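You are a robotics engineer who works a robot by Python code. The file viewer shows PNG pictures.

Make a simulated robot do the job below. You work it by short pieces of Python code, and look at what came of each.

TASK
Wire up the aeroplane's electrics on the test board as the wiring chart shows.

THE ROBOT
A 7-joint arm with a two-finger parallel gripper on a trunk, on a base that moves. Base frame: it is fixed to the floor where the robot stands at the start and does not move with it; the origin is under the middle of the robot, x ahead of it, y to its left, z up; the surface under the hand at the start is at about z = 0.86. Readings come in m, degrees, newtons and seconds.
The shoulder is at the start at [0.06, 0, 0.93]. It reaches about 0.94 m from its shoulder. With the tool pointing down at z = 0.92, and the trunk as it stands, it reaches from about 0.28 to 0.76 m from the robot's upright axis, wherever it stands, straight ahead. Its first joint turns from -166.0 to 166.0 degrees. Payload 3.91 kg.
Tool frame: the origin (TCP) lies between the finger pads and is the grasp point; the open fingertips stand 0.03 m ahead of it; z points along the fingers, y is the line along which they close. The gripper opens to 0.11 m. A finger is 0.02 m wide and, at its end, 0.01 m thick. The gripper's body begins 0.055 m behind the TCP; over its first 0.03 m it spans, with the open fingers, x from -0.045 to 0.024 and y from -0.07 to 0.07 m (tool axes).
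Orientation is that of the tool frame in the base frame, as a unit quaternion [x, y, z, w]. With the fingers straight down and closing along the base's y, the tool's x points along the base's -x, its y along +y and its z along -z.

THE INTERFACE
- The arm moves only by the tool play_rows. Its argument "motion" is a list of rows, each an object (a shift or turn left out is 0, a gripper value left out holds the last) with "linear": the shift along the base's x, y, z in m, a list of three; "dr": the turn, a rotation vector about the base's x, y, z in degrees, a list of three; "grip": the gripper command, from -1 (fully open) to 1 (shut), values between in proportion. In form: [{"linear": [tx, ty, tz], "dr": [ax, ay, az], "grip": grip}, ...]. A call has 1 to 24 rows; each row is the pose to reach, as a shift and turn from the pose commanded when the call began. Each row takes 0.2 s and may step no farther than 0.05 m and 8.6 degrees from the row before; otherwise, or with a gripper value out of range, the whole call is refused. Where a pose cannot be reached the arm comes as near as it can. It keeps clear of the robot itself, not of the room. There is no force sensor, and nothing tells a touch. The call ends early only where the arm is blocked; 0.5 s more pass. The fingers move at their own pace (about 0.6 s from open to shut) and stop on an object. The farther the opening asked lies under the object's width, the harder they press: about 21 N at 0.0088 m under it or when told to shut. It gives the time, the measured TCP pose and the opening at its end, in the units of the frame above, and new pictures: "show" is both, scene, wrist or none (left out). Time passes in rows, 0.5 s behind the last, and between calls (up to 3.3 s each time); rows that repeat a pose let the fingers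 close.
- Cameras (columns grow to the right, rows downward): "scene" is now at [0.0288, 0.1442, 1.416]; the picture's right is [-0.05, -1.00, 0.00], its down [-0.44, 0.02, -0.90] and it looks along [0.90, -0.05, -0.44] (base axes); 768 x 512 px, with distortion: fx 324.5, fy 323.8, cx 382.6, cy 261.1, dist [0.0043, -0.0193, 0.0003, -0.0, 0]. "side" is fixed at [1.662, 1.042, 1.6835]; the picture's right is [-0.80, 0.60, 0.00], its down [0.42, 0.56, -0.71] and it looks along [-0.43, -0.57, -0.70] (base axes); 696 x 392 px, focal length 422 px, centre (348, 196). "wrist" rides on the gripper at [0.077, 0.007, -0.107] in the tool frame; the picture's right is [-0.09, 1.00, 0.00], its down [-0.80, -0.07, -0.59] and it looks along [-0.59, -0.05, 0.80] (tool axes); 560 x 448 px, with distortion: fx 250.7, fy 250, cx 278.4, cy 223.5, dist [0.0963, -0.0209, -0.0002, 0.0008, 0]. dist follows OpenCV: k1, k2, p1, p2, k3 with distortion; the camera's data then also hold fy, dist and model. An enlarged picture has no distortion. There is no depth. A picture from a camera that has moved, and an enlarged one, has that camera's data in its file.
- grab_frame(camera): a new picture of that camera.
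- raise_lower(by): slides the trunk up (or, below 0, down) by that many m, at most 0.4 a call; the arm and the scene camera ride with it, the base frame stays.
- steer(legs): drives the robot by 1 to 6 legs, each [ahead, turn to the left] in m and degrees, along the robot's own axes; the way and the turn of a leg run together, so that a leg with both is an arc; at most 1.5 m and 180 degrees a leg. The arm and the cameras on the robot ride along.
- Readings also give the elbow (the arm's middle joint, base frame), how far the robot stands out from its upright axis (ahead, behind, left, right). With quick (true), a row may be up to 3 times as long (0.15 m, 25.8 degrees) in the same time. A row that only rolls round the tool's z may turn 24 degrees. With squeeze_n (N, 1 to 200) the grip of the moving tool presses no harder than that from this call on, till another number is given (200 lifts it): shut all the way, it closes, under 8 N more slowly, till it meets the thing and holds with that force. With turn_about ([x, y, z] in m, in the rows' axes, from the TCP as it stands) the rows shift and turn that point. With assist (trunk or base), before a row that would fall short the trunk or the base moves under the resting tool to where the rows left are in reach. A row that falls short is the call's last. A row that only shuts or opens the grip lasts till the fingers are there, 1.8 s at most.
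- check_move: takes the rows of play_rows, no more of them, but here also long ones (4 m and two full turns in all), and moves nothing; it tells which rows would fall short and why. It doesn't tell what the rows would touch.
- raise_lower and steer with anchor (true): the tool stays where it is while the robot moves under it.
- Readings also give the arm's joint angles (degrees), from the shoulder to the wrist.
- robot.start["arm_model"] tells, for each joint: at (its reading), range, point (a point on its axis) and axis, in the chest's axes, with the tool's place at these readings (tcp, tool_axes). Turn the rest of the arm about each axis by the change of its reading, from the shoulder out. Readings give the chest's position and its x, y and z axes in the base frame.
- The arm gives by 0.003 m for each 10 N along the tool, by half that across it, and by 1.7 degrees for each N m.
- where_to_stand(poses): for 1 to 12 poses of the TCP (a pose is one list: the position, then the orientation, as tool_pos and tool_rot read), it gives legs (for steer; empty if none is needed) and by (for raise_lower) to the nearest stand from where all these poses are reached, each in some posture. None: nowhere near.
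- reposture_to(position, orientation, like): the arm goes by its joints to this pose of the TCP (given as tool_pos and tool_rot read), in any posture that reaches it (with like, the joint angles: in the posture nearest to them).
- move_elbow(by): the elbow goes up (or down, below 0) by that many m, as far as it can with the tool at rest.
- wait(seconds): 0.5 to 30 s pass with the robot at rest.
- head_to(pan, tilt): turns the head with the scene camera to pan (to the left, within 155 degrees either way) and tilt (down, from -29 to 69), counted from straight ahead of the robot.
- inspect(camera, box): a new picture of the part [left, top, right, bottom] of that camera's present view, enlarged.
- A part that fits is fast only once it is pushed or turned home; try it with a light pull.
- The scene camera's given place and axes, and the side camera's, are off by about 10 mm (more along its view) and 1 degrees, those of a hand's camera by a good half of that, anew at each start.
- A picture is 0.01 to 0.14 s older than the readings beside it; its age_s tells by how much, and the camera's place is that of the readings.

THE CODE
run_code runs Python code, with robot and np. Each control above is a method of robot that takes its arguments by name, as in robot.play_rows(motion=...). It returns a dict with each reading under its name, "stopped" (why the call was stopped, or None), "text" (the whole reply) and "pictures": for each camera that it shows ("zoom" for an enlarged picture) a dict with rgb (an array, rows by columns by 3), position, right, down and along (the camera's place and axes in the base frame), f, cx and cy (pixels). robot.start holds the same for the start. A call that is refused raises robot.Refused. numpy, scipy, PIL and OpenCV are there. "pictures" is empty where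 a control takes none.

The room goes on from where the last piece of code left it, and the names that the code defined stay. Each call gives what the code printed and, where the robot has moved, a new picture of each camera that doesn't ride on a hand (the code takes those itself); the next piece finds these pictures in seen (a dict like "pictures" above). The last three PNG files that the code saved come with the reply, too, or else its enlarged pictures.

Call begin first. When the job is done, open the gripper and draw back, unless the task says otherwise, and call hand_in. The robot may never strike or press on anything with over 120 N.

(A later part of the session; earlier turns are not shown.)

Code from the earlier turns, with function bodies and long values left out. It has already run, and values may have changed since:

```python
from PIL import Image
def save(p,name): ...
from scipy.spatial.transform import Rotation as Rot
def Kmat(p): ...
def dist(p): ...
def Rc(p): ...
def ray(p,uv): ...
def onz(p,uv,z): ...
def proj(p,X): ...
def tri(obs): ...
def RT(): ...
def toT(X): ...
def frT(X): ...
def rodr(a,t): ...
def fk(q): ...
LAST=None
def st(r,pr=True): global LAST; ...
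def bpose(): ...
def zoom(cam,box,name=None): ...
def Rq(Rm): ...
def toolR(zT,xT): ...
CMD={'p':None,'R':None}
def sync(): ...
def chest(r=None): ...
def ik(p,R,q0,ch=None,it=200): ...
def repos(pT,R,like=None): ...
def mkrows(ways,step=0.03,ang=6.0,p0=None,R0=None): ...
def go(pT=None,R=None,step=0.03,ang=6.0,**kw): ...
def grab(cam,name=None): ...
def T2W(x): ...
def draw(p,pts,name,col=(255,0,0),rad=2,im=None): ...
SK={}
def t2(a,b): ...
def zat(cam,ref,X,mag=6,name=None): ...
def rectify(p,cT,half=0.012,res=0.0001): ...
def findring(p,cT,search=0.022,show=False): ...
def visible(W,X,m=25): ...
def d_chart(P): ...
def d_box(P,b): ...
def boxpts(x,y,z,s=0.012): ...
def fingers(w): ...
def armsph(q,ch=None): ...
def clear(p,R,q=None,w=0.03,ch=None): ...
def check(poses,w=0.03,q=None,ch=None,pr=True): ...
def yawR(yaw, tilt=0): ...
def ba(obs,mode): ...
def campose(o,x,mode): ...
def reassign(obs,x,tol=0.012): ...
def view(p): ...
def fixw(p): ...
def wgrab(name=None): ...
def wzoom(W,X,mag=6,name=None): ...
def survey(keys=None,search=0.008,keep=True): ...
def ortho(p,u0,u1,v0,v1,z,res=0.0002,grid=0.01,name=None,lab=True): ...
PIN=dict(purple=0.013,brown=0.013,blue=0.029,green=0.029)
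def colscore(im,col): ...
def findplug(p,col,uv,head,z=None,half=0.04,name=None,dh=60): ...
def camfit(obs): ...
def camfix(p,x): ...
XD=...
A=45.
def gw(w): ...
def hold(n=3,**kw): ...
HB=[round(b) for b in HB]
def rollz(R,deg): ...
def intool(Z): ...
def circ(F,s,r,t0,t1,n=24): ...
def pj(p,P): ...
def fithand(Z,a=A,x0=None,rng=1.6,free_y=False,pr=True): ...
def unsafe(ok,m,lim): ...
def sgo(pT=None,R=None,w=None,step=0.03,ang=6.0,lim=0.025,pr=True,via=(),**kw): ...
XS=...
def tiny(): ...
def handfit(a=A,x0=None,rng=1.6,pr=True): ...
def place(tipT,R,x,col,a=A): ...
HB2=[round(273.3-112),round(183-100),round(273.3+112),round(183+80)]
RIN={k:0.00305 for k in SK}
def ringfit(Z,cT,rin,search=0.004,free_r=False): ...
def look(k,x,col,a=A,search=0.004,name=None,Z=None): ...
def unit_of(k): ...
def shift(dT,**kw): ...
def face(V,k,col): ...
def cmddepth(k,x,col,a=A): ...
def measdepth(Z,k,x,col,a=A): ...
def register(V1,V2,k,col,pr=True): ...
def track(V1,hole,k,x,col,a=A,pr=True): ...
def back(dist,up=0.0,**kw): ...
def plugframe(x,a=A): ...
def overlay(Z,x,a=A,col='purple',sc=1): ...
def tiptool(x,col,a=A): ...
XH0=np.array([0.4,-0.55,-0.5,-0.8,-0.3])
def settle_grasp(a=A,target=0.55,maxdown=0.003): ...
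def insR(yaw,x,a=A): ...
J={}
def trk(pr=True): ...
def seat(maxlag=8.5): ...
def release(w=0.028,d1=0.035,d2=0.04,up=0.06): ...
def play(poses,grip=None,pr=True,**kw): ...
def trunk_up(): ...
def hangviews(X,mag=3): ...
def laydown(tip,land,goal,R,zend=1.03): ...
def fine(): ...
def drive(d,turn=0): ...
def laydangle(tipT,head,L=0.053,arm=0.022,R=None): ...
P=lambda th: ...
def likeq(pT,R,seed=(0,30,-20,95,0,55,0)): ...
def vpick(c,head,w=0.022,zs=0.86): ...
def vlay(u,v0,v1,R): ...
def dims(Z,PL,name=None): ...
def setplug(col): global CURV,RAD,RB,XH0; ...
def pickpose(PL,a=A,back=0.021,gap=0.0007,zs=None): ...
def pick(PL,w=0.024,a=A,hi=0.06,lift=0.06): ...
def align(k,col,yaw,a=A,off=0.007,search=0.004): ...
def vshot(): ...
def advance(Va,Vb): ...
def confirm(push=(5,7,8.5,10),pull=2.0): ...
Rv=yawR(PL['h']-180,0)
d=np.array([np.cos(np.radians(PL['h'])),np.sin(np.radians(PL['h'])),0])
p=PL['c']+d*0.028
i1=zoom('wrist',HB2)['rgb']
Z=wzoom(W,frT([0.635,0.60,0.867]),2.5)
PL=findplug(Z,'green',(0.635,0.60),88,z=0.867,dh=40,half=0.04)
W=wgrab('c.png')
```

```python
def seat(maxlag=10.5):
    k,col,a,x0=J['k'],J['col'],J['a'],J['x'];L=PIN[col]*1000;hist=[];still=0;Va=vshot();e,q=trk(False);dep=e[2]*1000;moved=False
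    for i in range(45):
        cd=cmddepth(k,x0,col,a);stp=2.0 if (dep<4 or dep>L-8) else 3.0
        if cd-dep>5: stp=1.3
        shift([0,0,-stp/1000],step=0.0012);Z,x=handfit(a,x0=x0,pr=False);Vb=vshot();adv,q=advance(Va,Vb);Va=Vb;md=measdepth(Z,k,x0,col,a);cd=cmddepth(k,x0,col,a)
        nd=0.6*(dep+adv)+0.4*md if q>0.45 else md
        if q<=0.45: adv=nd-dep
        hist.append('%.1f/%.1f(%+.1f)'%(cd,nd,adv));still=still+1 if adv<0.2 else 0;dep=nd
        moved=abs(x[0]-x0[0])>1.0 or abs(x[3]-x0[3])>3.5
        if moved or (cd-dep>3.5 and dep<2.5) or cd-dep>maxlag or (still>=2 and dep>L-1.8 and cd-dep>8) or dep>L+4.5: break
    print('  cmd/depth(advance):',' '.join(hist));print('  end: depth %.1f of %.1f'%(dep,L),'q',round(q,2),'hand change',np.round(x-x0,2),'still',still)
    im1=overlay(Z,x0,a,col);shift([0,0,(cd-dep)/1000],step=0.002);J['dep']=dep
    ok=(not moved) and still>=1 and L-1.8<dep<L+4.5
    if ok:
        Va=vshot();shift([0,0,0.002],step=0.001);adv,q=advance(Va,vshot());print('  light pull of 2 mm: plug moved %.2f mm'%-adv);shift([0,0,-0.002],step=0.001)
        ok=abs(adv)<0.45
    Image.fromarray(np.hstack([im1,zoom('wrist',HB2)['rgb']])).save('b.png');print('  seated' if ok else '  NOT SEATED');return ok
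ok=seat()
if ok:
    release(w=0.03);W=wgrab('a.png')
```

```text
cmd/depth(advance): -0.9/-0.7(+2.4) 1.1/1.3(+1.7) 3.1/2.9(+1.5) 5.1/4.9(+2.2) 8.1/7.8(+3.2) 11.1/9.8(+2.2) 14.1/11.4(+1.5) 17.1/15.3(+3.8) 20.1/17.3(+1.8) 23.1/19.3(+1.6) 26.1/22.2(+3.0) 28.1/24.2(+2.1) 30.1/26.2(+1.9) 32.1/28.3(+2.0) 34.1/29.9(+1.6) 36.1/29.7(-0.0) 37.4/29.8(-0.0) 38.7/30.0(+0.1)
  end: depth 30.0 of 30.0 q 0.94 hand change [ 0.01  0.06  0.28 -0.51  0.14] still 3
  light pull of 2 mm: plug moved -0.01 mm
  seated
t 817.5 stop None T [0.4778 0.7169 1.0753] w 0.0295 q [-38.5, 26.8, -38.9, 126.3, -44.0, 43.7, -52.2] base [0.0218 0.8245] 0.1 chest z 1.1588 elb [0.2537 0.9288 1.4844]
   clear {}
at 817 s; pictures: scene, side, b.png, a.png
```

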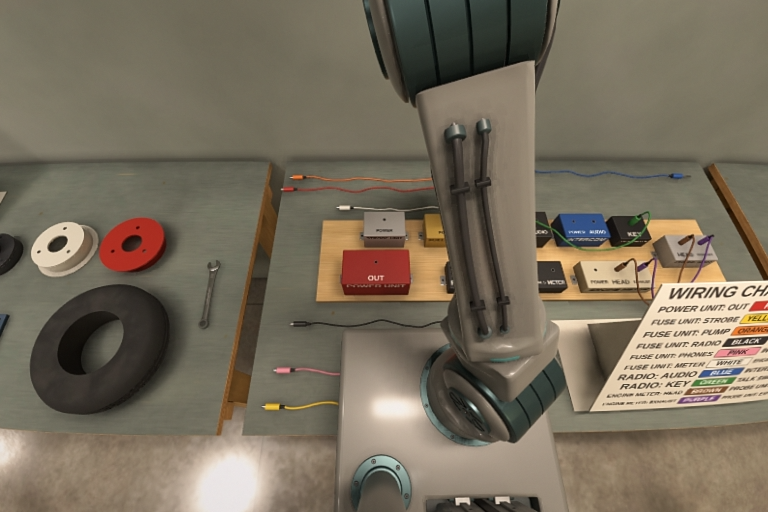

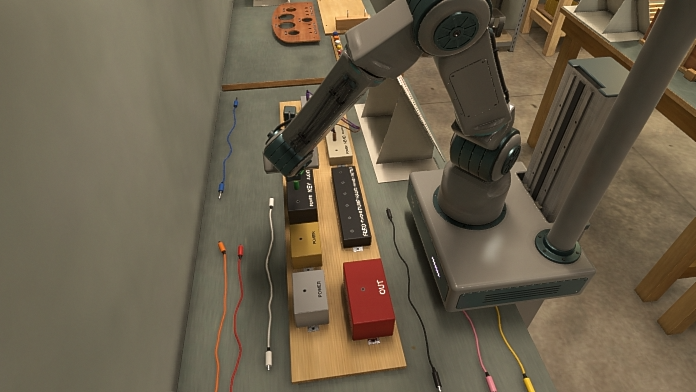

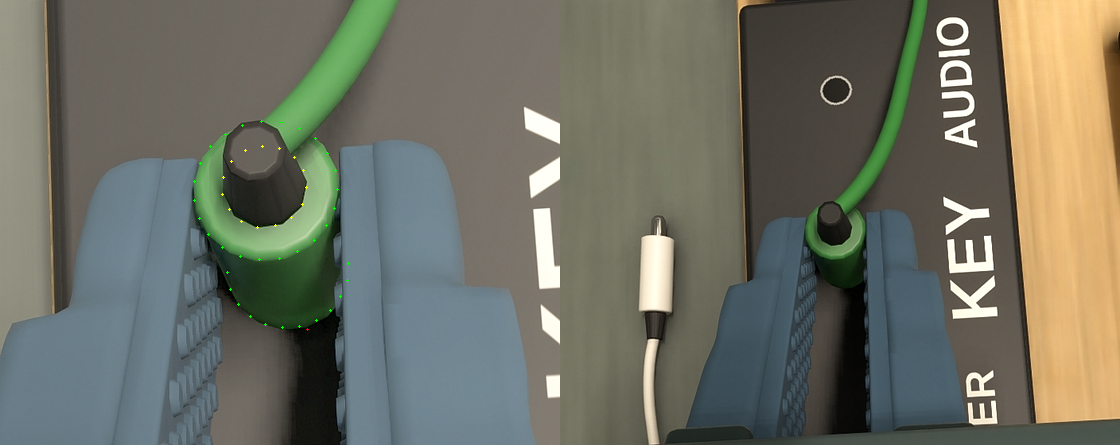

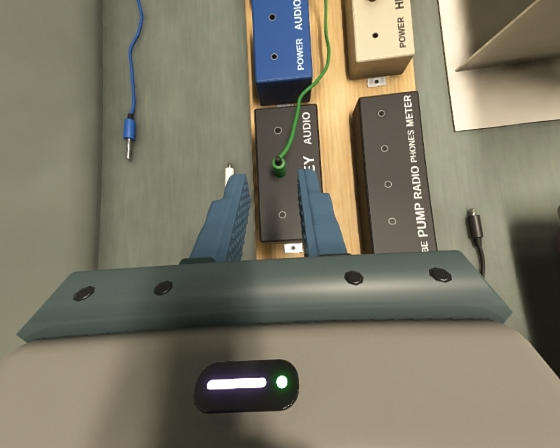

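```python
trunk_up()
sgo([0.58,0.62,1.10],yawR(0,0),pr=False)
def sidetilt(R,deg): return RT()@Rot.from_euler('y',-deg,degrees=True).as_matrix()@RT().T@R
Rb=sidetilt(yawR(-92,0),12);print(RT().T@Rb[:,2])
sgo([0.655,0.51,1.02],Rb,grip=gw(0.05))
W=wgrab();Z=wzoom(W,frT([0.69,0.545,0.867]),3);setplug('blue')
PB=findplug(Z,'blue',(0.69,0.545),88,z=0.867,dh=20,half=0.035)
tipc=PB['c'].copy();tipc[2]=0.8648;zT=RT().T@Rb[:,2];p=tipc+[-0.0005,0,0]-zT*0.03
sgo(p-zT*0.05,Rb,grip=gw(0.02),pr=False,lim=0.018);sgo(p-zT*0.015,Rb,step=0.01,pr=False,lim=0.018);sgo(p,Rb,step=0.004,lim=0.018)
i1=zoom('wrist',HB)['rgb'];hold(4,grip=1)
assert 0.011<LAST['width']<0.0145
sgo(p+[-0.01,0.01,0.02],Rb,step=0.008,pr=False,lim=0.018)
sgo([0.615,0.62,0.915],yawR(-90,0),step=0.012,pr=False)
sgo([0.615,0.715,0.905],yawR(-90,0),step=0.012,pr=False);sgo([0.615,0.715,0.8948],None,step=0.004,pr=False)
hold(3,grip=gw(0.024),pr=False);sgo([0.615,0.715,0.93],None,step=0.01,pr=False)
sgo([0.615,0.67,1.02],None,grip=gw(0.06))
W=wgrab('b.png');Z=wzoom(W,frT([0.615,0.715,0.867]),3)
PL=findplug(Z,'blue',(0.615,0.715),90,z=0.867,dh=30,half=0.04)
Image.fromarray(np.hstack([i1[:400],PL['im'][:400]])).save('a.png')
```

```text
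[ 0.2079  0.     -0.9781]
t 825.9 stop None T [0.6549 0.5076 1.0202] w 0.0506 q [6.7, 54.6, -42.5, 77.6, 50.2, 55.8, 31.3] base [0.0218 0.8244] 0.1 chest z 1.1582 elb [0.4061 0.7628 1.3556]
   clear {'h_wall': 0.053}
  plug blue 0.6905 0.5431 head 87.5 fit 0.79
t 829.1 stop None T [0.6843 0.5422 0.8941] w 0.0193 q [6.6, 66.0, -36.2, 74.8, 55.8, 45.9, 31.3] base [0.0218 0.8244] 0.1 chest z 1.1578 elb [0.4382 0.7629 1.285 ]
   clear {'h_wall': 0.024, 'h_tab': 0.074, 'f_tab': 0.001, 'a_wall': 0.065}
t 830.3 stop None T [0.6845 0.5423 0.8936] w 0.0127 q [6.6, 66.0, -36.2, 74.7, 55.8, 45.9, 31.3] base [0.0218 0.8244] 0.1 chest z 1.1578 elb [0.4394 0.7586 1.2851]
t 840.9 stop None T [0.6144 0.6703 1.0206] w 0.0598 q [-15.4, 48.6, -48.2, 93.5, 41.5, 57.3, 43.4] base [0.0218 0.8244] 0.1 chest z 1.1589 elb [0.3856 0.877  1.3923]
   clear {}
  plug blue 0.6136 0.7155 head 89.9 fit 0.77
at 841 s; pictures: scene, side, b.png, a.png
```

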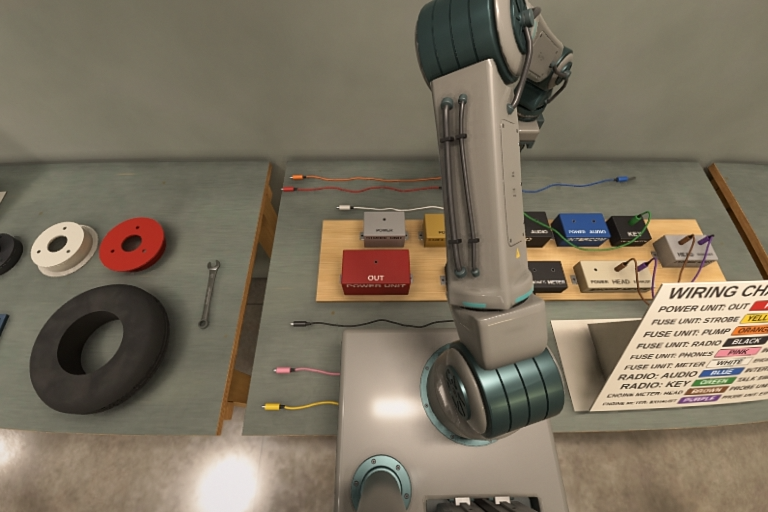

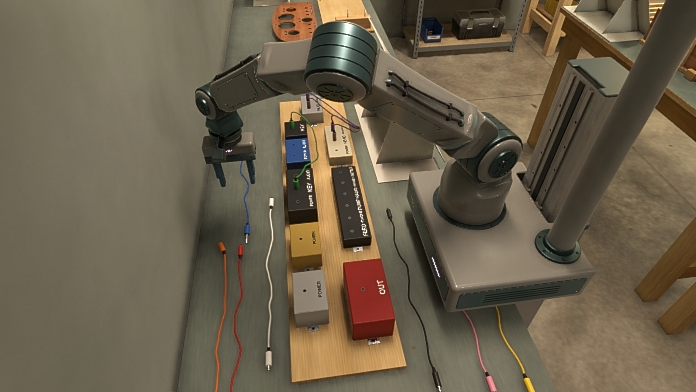

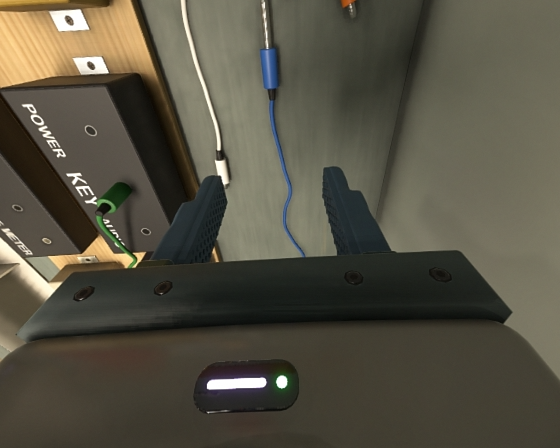

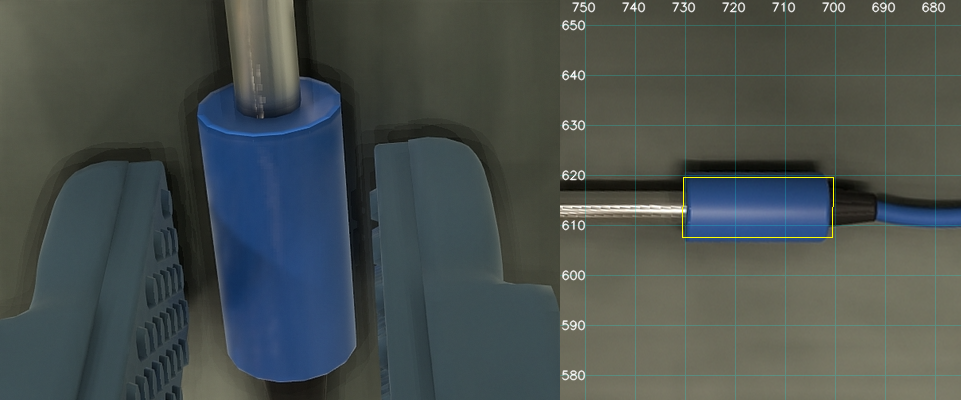

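```python
print(toT(onz(camfix(seen['scene'],XS),(622,179),0.867)))
c=toT(onz(camfix(seen['scene'],XS),(622,179),0.867))
sgo([0.64,c[1]+0.09,1.03],yawR(-85,-22))
W=wgrab('c.png');Z=wzoom(W,frT(c),3)
PL2=findplug(Z,'blue',c[:2],-80,z=0.867,dh=30,half=0.045,name='b.png')
pT,R=pickpose(PL2,gap=0.0012);ok,m,q=check(mkrows([(frT(pT+[0,0,0.06]),R),(frT(pT),R)]),w=0.026)
```

```text
[0.6567 0.2742 0.867 ]
t 844.1 stop None T [0.6405 0.3624 1.0293] w 0.0598 q [13.4, 65.7, -51.4, 59.1, 36.1, 54.9, 32.3] base [0.0218 0.8244] 0.1 chest z 1.1582 elb [0.4236 0.7155 1.2928]
   clear {'h_wall': 0.056, 'a_wall': 0.079}
  plug blue 0.6569 0.2706 head -83.8 fit 0.76
  check ik True jm 30 q [ 13.  88. -60.  52.  36.  30.  47.] {'h_chart': 0.339, 'h_wall': 0.044, 'h_tab': 0.033, 'f_tab': 0.001, 'h_box': 0.085, 'f_box': 0.115, 'a_chart': 0.128, 'a_wall': 0.071, 'a_box': 0.12}
at 844 s; pictures: scene, side, c.png, b.png
```

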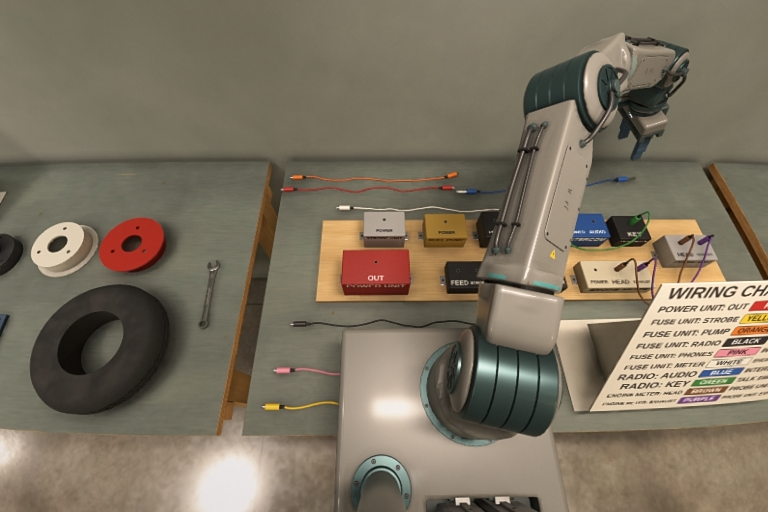

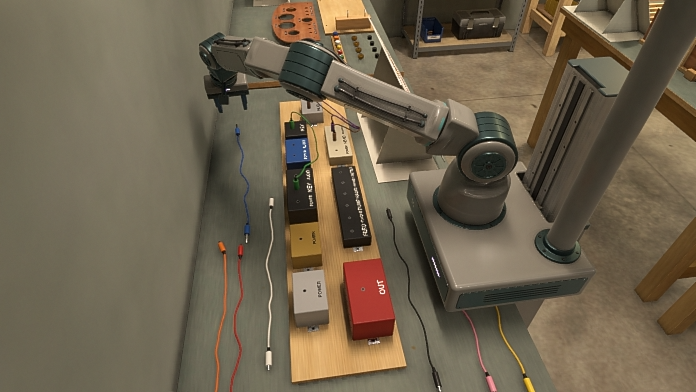

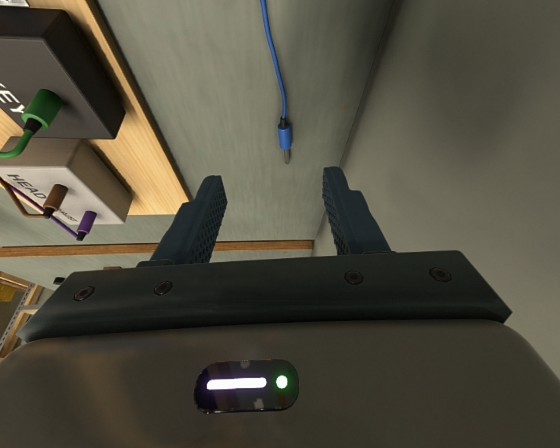

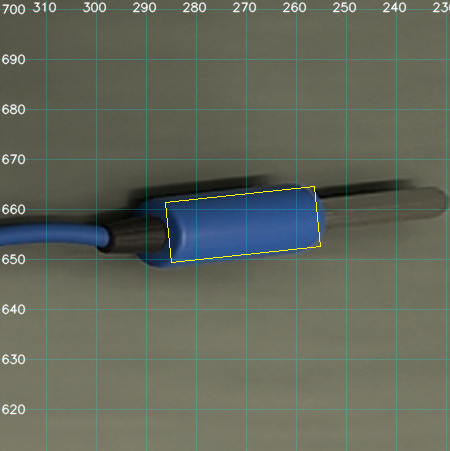

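```python
PL2['c'][1]=0.273;PL2['c'][0]=0.6566
XH=pick(PL2,w=0.026)
sgo([0.60,0.40,1.06],yawR(-90,-10),ang=5,pr=False)
sgo([0.54,0.45,1.09],yawR(-85,A),ang=5)
sgo([0.485,0.435,1.04],None,step=0.012)
W=wgrab('c.png')
SK['iAUDIO']=SK['iAUDIO']+[-0.0005,-0.0008,0]
ok=align('iAUDIO','blue',-85)
Image.fromarray(overlay(fixw(zoom('wrist',HB)),J['x'],A,'blue',sc=2)[100:800,250:900]).save('b.png')
```

```text
t 848.2 stop None T [0.655  0.2931 0.8914] w 0.0257 q [12.8, 87.4, -60.7, 53.1, 36.9, 30.3, 45.3] base [0.0218 0.8244] 0.1 chest z 1.1534 elb [0.4494 0.7105 1.1543]
   clear {'h_wall': 0.044, 'h_tab': 0.034, 'f_tab': 0.002, 'a_wall': 0.072}
  hand fit [ 1.31 -0.36 -1.91 -0.96  0.57] edges [0.58 0.71 0.72]
  hand fit [-0.49 -0.64 -1.67 -0.39 -0.06] edges [0.58 0.69 0.73]
  width 0.0125
  hand fit [-0.6  -0.63 -1.89 -0.32 -0.05] edges [0.69 0.75 0.74]
t 858.2 stop None T [0.5394 0.4486 1.0903] w 0.0125 q [38.5, 63.8, -27.1, 44.8, 46.3, 115.6, 29.3] base [0.0218 0.8244] 0.1 chest z 1.152 elb [0.3516 0.5896 1.29  ]
   clear {'a_chart': 0.052}
t 860.9 stop None T [0.4859 0.435  1.0403] w 0.0125 q [41.6, 61.6, -23.7, 57.9, 39.0, 106.9, 20.0] base [0.0218 0.8244] 0.1 chest z 1.1539 elb [0.3388 0.5804 1.3036]
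   clear {'a_chart': 0.046}
  hand fit [-0.39 -0.68 -1.49 -0.59 -0.05] edges [0.46 0.6  0.82]
t 863.4 stop None T [0.4785 0.43   0.9937] w 0.0125 q [42.5, 65.5, -23.1, 58.1, 38.8, 103.4, 17.8] base [0.0218 0.8244] 0.1 chest z 1.1539 elb [0.3386 0.5695 1.28  ]
   clear {'f_box': 0.042, 'a_chart': 0.034}
  hand fit [-0.53 -0.69 -1.96 -0.76 -0.1 ] edges [0.48 0.66 0.81]
  hole-SK [-0.19  0.33  0.  ] hole-tip [ -1.71  -5.49 -10.14] score 0.79 r 3.68
  cmd depth -2.33 meas -2.33 tracked hole-tip [-0.03 -0.28 -2.84] q 0.88
at 865 s; pictures: scene, side, c.png, a.png, b.png
```

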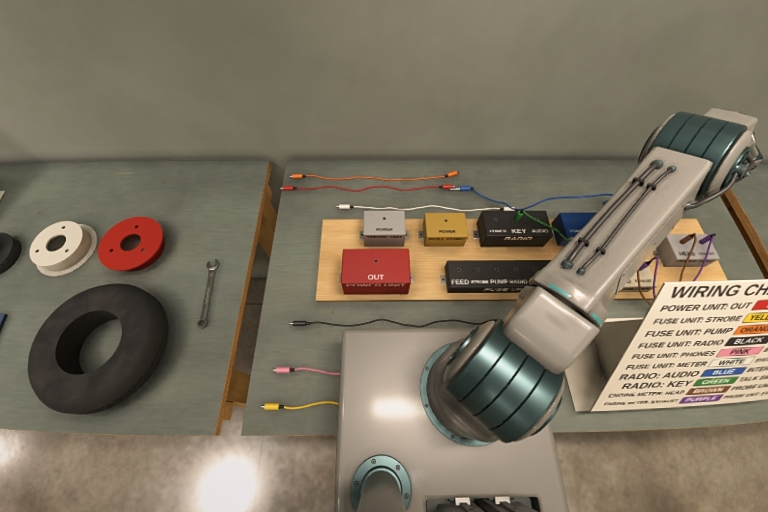

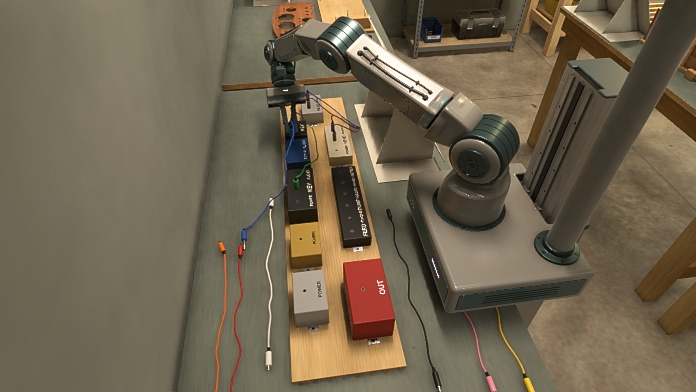

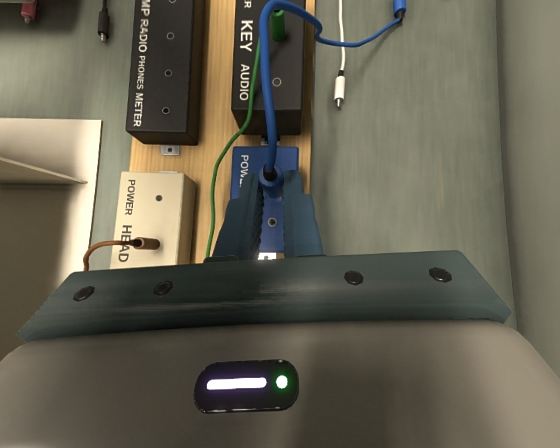

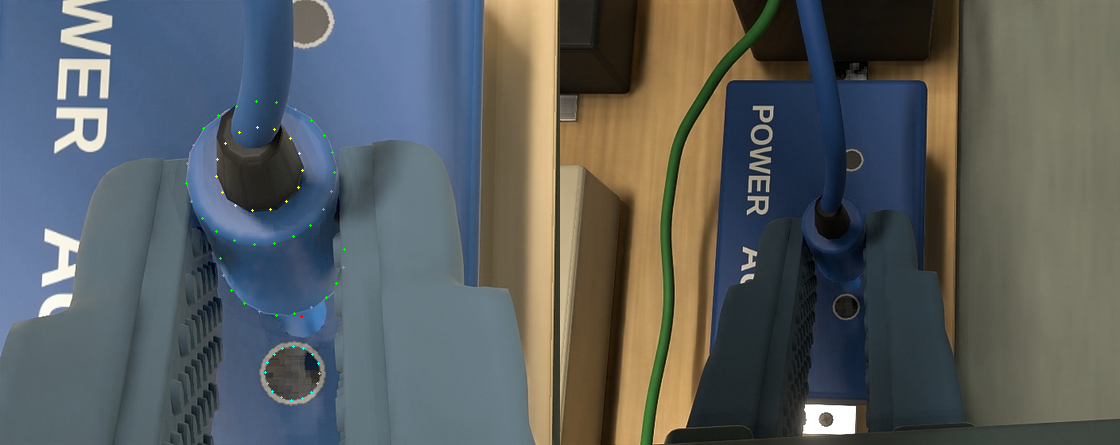

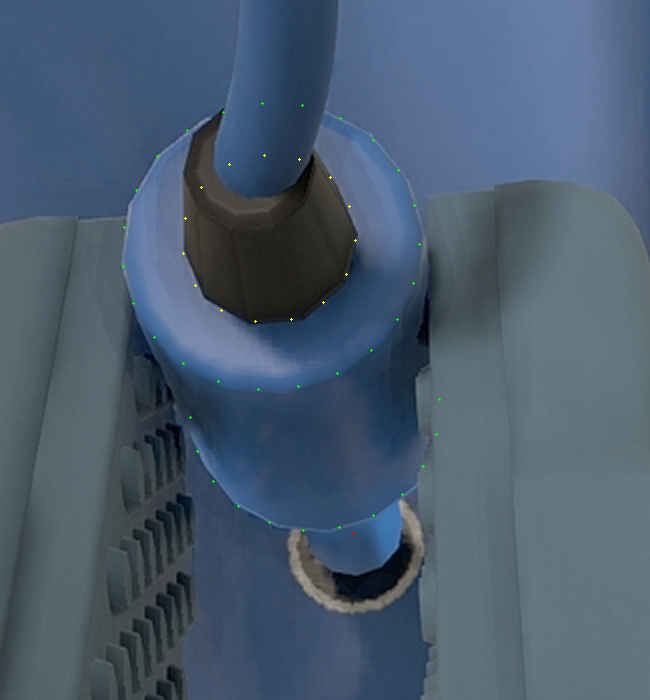

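```python
okk,m,q=check(mkrows([(CMD['p']+[0,0,-0.036],CMD['R'])],step=0.01),w=0.014)
if m['a_chart']>0.022:
    ok=seat()
    if ok:
        release(w=0.03,d2=0.02,up=0.08)
        sgo([0.54,0.58,1.16],yawR(-85,10),pr=False)
        sgo([0.60,0.66,1.06],yawR(-90,0),grip=gw(0.08))
        W=wgrab('c.png');Z=wzoom(W,frT([0.62,0.72,0.867]),2.5)
        PL=findplug(Z,'blue',(0.62,0.72),90,z=0.867,dh=40,half=0.06,name='a.png')
```

```text
check ik True jm 12 q [ 43.  70. -23.  56.  39. 101.  17.] {'h_chart': 0.182, 'h_wall': 0.212, 'h_tab': 0.107, 'f_tab': 0.062, 'h_box': 0.054, 'f_box': -0.001, 'a_chart': 0.023, 'a_wall': 0.221, 'a_box': 0.092}
  cmd/depth(advance): -0.3/-2.0(+1.1) 1.7/0.7(+2.7) 3.7/2.6(+1.8) 5.7/5.0(+2.3) 8.7/8.1(+2.6) 11.7/10.2(+2.3) 14.7/12.4(+1.9) 17.7/15.9(+3.8) 20.7/17.9(+2.3) 23.7/19.4(+1.1) 26.7/22.1(+2.8) 28.7/24.4(+2.1) 30.7/25.6(+1.3) 32.0/27.1(+1.4) 34.0/30.1(+2.6) 36.0/30.8(+0.8) 37.3/30.9(-0.1) 38.6/31.1(-0.0) 39.9/31.1(+0.1)
  end: depth 31.1 of 30.0 q 0.9 hand change [ 0.02  0.04  0.32 -0.35 -0.11] still 3
  light pull of 2 mm: plug moved -0.18 mm
  seated
t 882.4 stop None T [0.4772 0.4252 0.9524] w 0.0304 q [43.6, 69.9, -22.1, 55.7, 38.8, 101.3, 17.3] base [0.0218 0.8244] 0.1 chest z 1.1536 elb [0.3459 0.5615 1.2523]
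REFUSED at row 0 of 4 True [ 45.  71. -22.  50.  39. 106.  19.] {'h_chart': 0.184, 'h_wall': 0.21, 'h_tab': 0.115, 'f_tab': 0.07, 'h_box': 0.062, 'f_box': 0.008, 'a_chart': 0.014, 'a_wall': 0.219, 'a_box': 0.101}
Traceback (most recent call last):
  File "code82", line 6, in <module>
    release(w=0.03,d2=0.02,up=0.08)
    ~~~~~~~^^^^^^^^^^^^^^^^^^^^^^^^
  File "code49", line 37, in release
    hold(3,grip=gw(w),pr=False);back(d1,step=0.01,pr=False);back(d2,up,step=0.02)
                                ~~~~^^^^^^^^^^^^^^^^^^^^^^^
  File "code43", line 3, in back
    def back(dist,up=0.0,**kw): return sgo(toT(CMD['p']-CMD['R'][:,2]*dist)+[0,0,up],None,**kw)
                                       ~~~^^^^^^^^^^^^^^^^^^^^^^^^^^^^^^^^^^^^^^^^^^^^^^^^^^^^^
  File "code29", line 17, in sgo
    if unsafe(ok,m,lim): st(LAST);print('REFUSED at row',i,'of',len(ps),ok,np.round(q),{k:round(float(v),3) for k,v in m.items()}); raise RuntimeError('unsafe')
                                                                                                                                    ^^^^^^^^^^^^^^^^^^^^^^^^^^^^
RuntimeError: unsafe
at 882 s; pictures: scene, side, b.png
```

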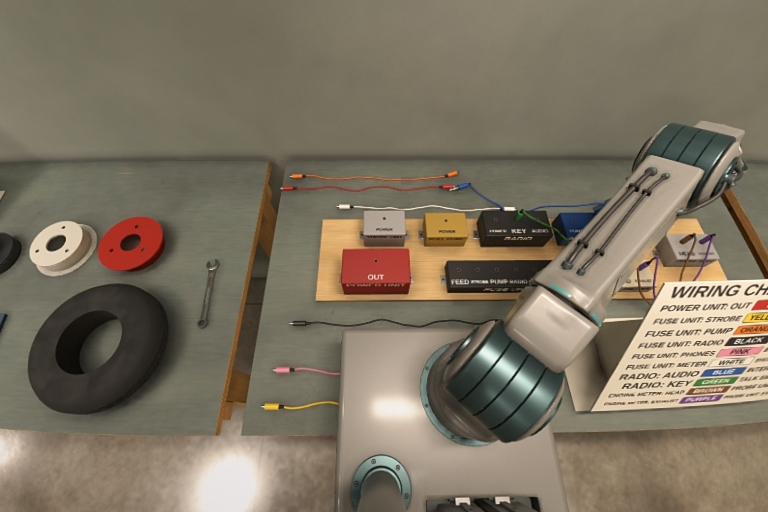

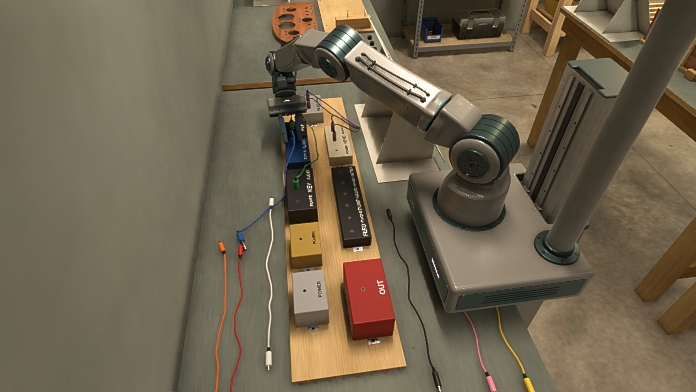

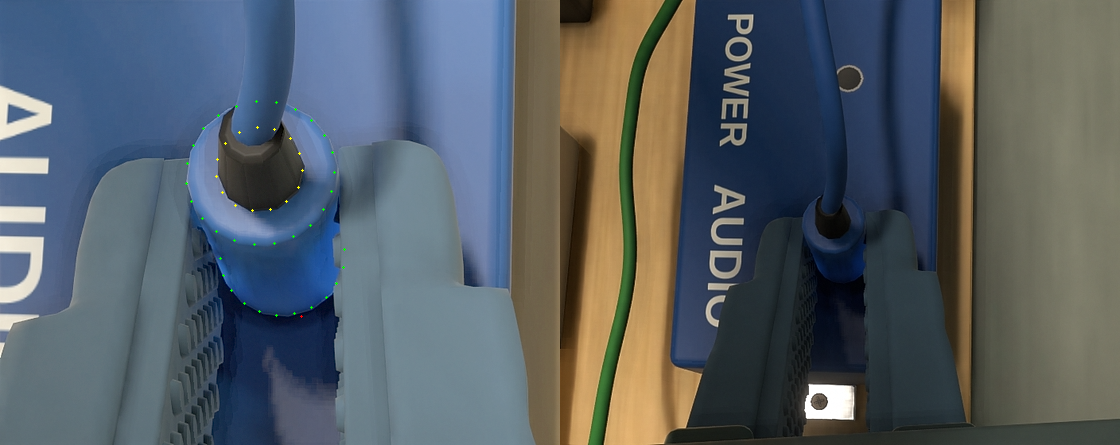

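```python
p0=toT(CMD['p'])
sgo(p0+[0,-0.004,0.05],None,step=0.01,lim=0.018)
sgo(p0+[0.0,-0.004,0.13],yawR(-85,35),step=0.015,lim=0.018)
sgo([0.54,0.58,1.16],yawR(-85,10),pr=False)
trunk_up()
sgo([0.60,0.66,1.06],yawR(-90,0),grip=gw(0.08))
W=wgrab('c.png');Z=wzoom(W,frT([0.62,0.72,0.867]),2.5)
PL=findplug(Z,'blue',(0.62,0.72),100,z=0.867,dh=40,half=0.06,name='a.png')
```

```text
t 884.4 stop None T [0.4767 0.4208 1.0035] w 0.0304 q [43.8, 65.7, -22.3, 55.6, 37.8, 105.1, 18.8] base [0.0218 0.8244] 0.1 chest z 1.1536 elb [0.3339 0.5639 1.2783]
   clear {'f_box': 0.052, 'a_chart': 0.03}
t 886.5 stop None T [0.4773 0.4207 1.0821] w 0.0304 q [40.1, 54.3, -25.3, 61.9, 34.3, 101.1, 19.8] base [0.0218 0.8245] 0.1 chest z 1.1536 elb [0.3249 0.6009 1.3498]
   clear {'a_chart': 0.072}
t 889.7 stop None T [0.5405 0.5786 1.159 ] w 0.0304 q [7.9, 30.6, -33.9, 88.9, 24.9, 74.0, 37.1] base [0.0218 0.8244] 0.1 chest z 1.1589 elb [0.3005 0.7722 1.4719]
t 891.2 stop None T [0.5997 0.6597 1.0604] w 0.0803 q [-5.8, 38.1, -33.6, 94.6, 24.5, 55.0, 53.3] base [0.0218 0.8245] 0.1 chest z 1.1589 elb [0.3473 0.8285 1.4362]
   clear {}
  plug blue 0.6302 0.7369 head 112.6 fit 0.78
at 891 s; pictures: scene, side, c.png, a.png
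```

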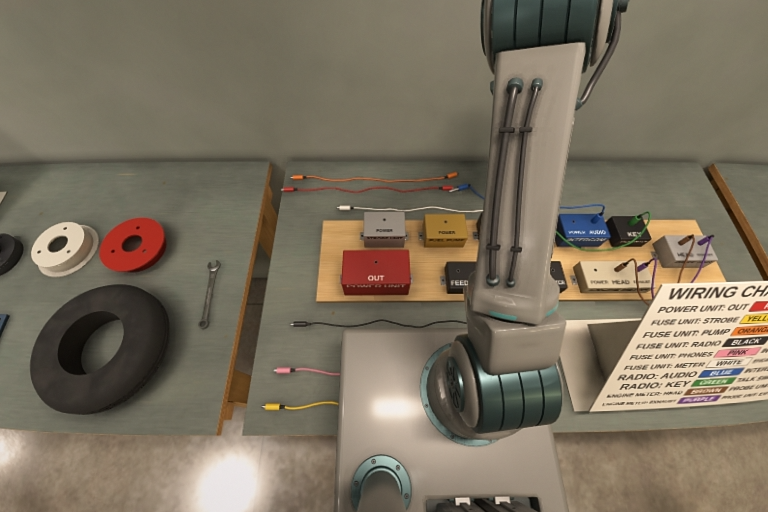

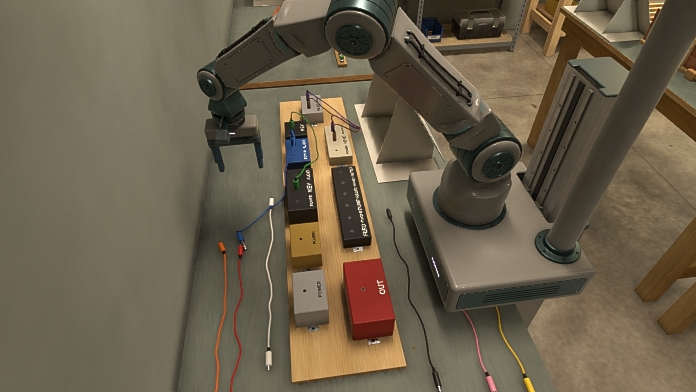

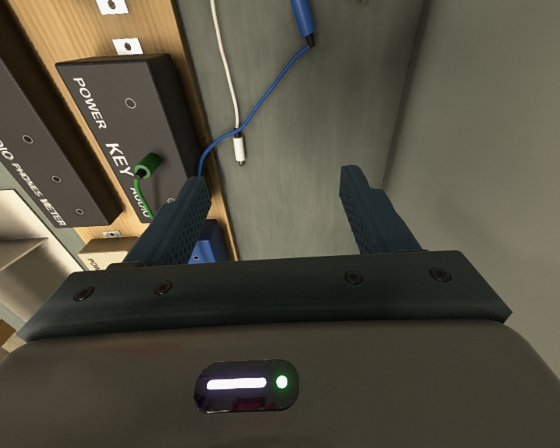

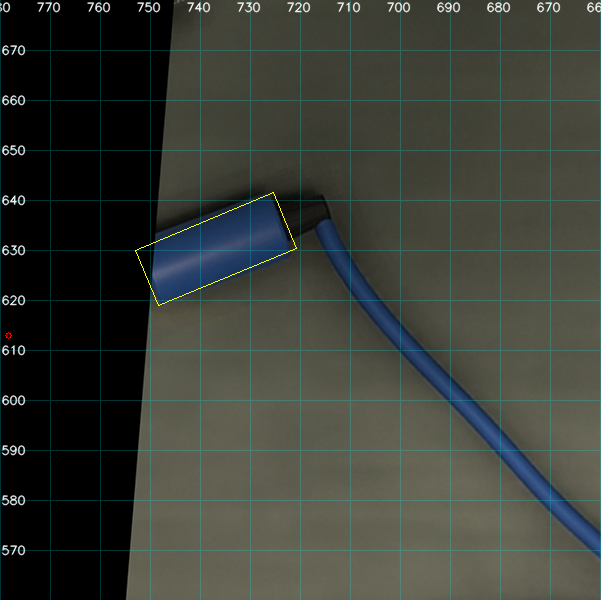

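```python
sgo([0.61,0.72,1.05],yawR(0,0),pr=False)
sgo([0.615,0.755,1.02],yawR(100,0),grip=gw(0.06))
W=wgrab();Z=wzoom(W,frT([0.63,0.74,0.867]),3)
PL=findplug(Z,'blue',(0.63,0.738),112,z=0.867,dh=12,half=0.05,name='b.png')
def turned(PL,h):
    f=lambda a:np.array([np.cos(np.radians(a)),np.sin(np.radians(a)),0]);P=dict(PL);P['c']=PL['c']-f(PL['h'])*0.006+f(h)*0.006;P['h']=h;return P
def settle_grasp(a=A,target=0.55,maxdown=0.003):
    Z=fixw(zoom('wrist',HB))
    if TURN: dn,dy=0.0015,0
    else:
        x=fithand(Z,a,XH0+[1.0,0,0,0,0],rng=2.0,free_y=True);dn=np.clip((x[0]-target-0.2)/1000,-0.002,maxdown);dy=np.clip((x[1]+0.55)/1000,-0.003,0.003)
    go(toT(CMD['p']+CMD['R'][:,1]*dy)+[0,0,-dn],None,step=0.003,pr=False);hold(4,grip=1,pr=False)
    Z2,x=handfit(a);print('  width',LAST['width']);return Z,Z2,x
TURN=True
XH=pick(turned(PL,101),w=0.028);TURN=False
```

```text
t 900.0 stop None T [0.6133 0.7544 1.0213] w 0.0601 q [17.1, 37.4, 13.3, 97.8, -11.1, 46.2, -99.0] base [0.0218 0.8244] 0.1 chest z 1.1614 elb [0.3361 0.7516 1.4417]
   clear {'h_wall': 0.078}
  plug blue 0.6302 0.7385 head 110.3 fit 0.78
t 906.3 stop None T [0.6352 0.7198 0.8918] w 0.0282 q [39.0, 70.9, 28.8, 70.8, 9.9, 68.3, -128.9] base [0.0218 0.8244] 0.1 chest z 1.1578 elb [0.3858 0.6067 1.2536]
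   clear {'h_wall': 0.044, 'h_tab': 0.034, 'f_tab': 0.002, 'h_box': 0.076, 'a_chart': 0.057, 'a_wall': 0.047}
  hand fit [-0.5  -0.56  0.47 -2.53 -0.96] edges [0.52 0.68 0.66]
  width 0.0128
  hand fit [-0.42 -0.61  0.87 -2.49 -0.99] edges [0.69 0.7  0.66]
at 910 s; pictures: scene, side, b.png, a.png
```

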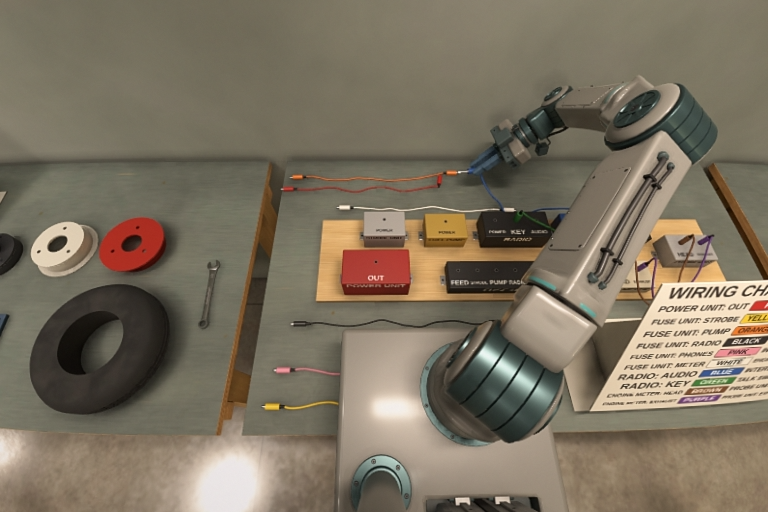

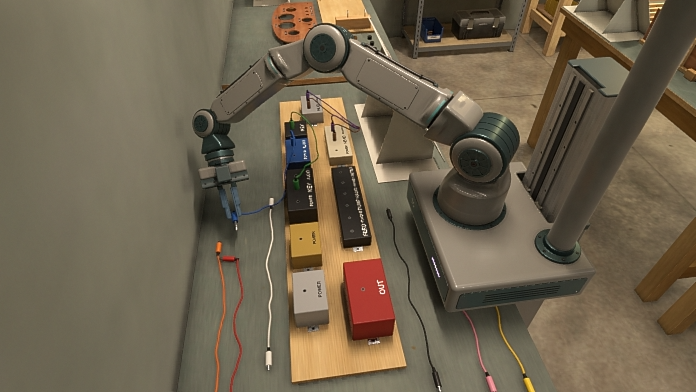

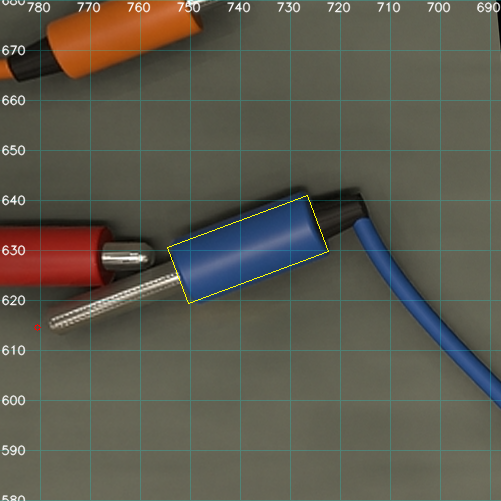

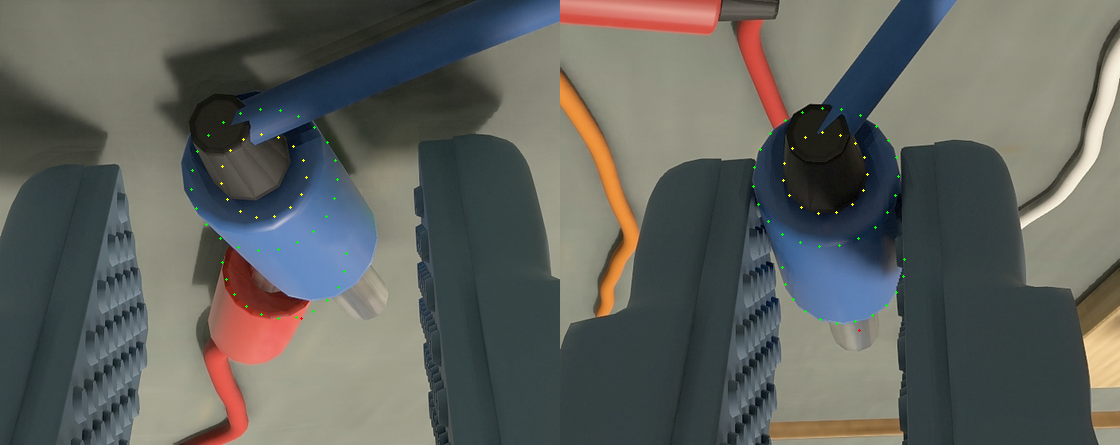

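```python
sgo([0.62,0.68,1.06],yawR(90,0),ang=5,pr=False)
sgo([0.63,0.57,1.18],yawR(90,A),ang=5,pr=False)
sgo([0.66,0.37,1.18],None,step=0.02,pr=False)
sgo([0.665,0.40,1.01],None,step=0.015,pr=False)
sgo([0.655,0.52,0.99],None,step=0.015,pr=False)
sgo([0.58,0.60,1.03],yawR(65,A),step=0.015,pr=False)
sgo([0.49,0.60,1.04],None,step=0.015)
W=wgrab('c.png')
ok=align('rAUDIO','blue',65)
Image.fromarray(overlay(fixw(zoom('wrist',HB)),J['x'],A,'blue',sc=2)[100:800,250:900]).save('b.png')
```

```text
t 933.2 stop None T [0.4898 0.5995 1.04  ] w 0.0127 q [-4.3, 36.1, -19.8, 111.3, -41.8, 53.2, -46.8] base [0.0218 0.8245] 0.1 chest z 1.1617 elb [0.3393 0.8309 1.4476]
   clear {}
  hand fit [-0.28 -0.55  1.03 -2.75 -0.55] edges [0.7  0.72 0.88]
t 935.1 stop None T [0.4803 0.6073 0.9993] w 0.0127 q [-6.2, 41.2, -20.3, 113.1, -43.7, 50.1, -40.7] base [0.0218 0.8244] 0.1 chest z 1.1617 elb [0.3619 0.8402 1.423 ]
   clear {'f_box': 0.044}
  hand fit [-0.18 -0.55  1.51 -3.1  -0.42] edges [0.7  0.74 0.89]
  hole-SK [-0.11 -0.27  0.  ] hole-tip [ 4.59  4.07 -9.12] score 0.81 r 3.69
  cmd depth -2.41 meas -3.38 tracked hole-tip [ 0.29  0.3  -3.07] q 0.89
at 937 s; pictures: scene, side, c.png, a.png, b.png
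```

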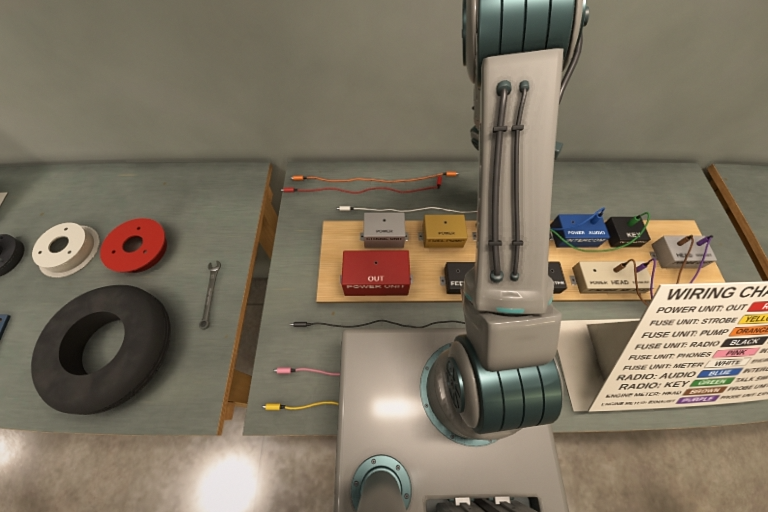

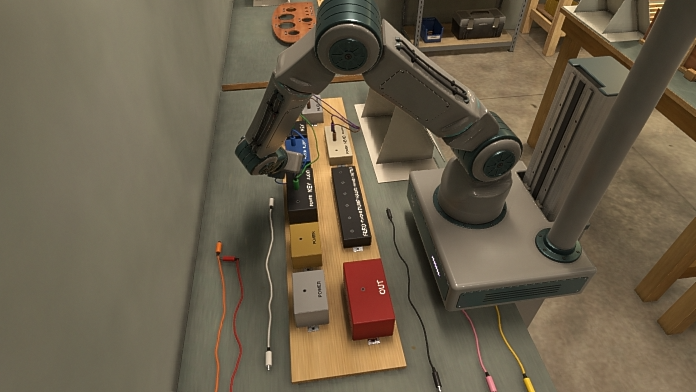

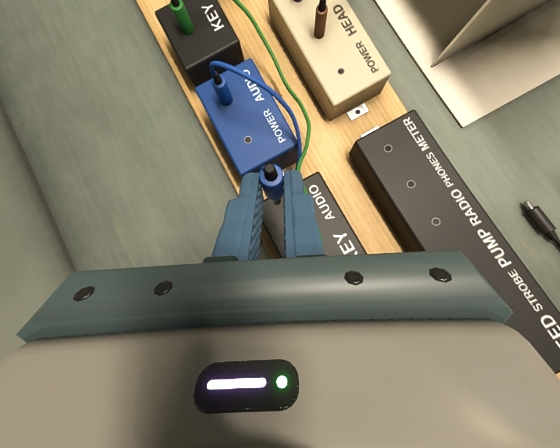

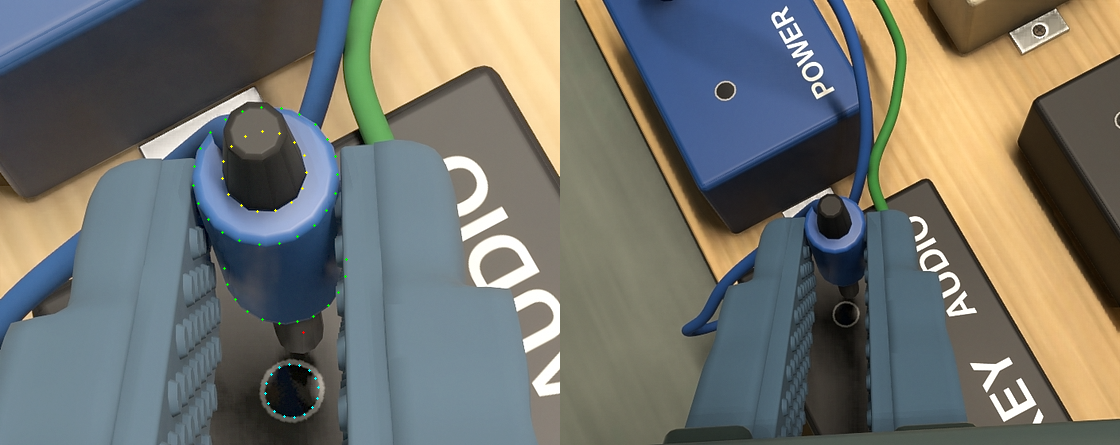

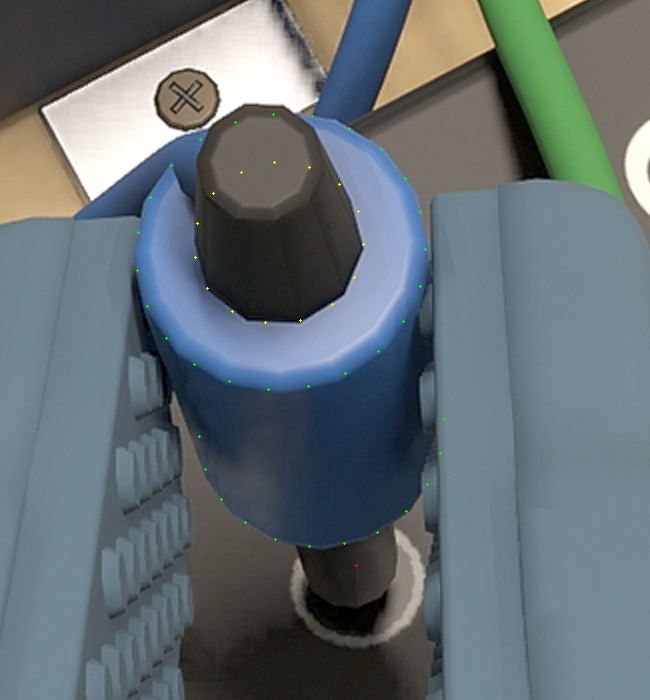

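```python
ok=seat()
if ok:
    release(w=0.028,d1=0.03,d2=0.02,up=0.07)
    sgo([0.45,0.64,1.16],yawR(90,35),grip=gw(0.1))
    W=wgrab('a.png')
    D=camfix(grab('side'),XD);zat('side',D,frT([0.45,0.5,0.92]),3.5,'c.png')
```

```text
cmd/depth(advance): -0.4/-1.6(+1.3) 1.6/1.0(+2.5) 3.6/3.0(+2.1) 5.6/5.4(+2.3) 8.6/7.0(+2.0) 11.6/10.4(+3.1) 14.6/11.8(+1.3) 17.6/16.0(+3.9) 20.6/17.7(+1.8) 23.6/19.3(+1.5) 26.6/22.3(+3.2) 28.6/24.2(+1.9) 30.6/26.2(+2.0) 32.6/28.2(+1.7) 34.6/28.8(+0.9) 35.9/28.9(+0.2) 37.2/29.8(+0.5) 38.5/30.2(+0.2) 39.8/30.4(+0.0) 41.1/30.5(+0.0)
  end: depth 30.5 of 30.0 q 0.95 hand change [-0.12 -0.01 -0.03 -0.88  0.22] still 2
  light pull of 2 mm: plug moved 0.02 mm
  seated
t 957.7 stop None T [0.5013 0.6449 1.0639] w 0.0278 q [-9.0, 34.2, -18.1, 109.8, -40.3, 60.8, -45.0] base [0.0218 0.8245] 0.1 chest z 1.161 elb [0.3285 0.8489 1.4568]
   clear {}
t 959.1 stop None T [0.4497 0.6416 1.1613] w 0.0996 q [-4.6, 7.2, -16.0, 125.0, -44.5, 49.9, -71.1] base [0.0218 0.8245] 0.1 chest z 1.161 elb [0.1704 0.823  1.5379]
   clear {}
at 959 s; pictures: scene, side, b.png, a.png, c.png
```

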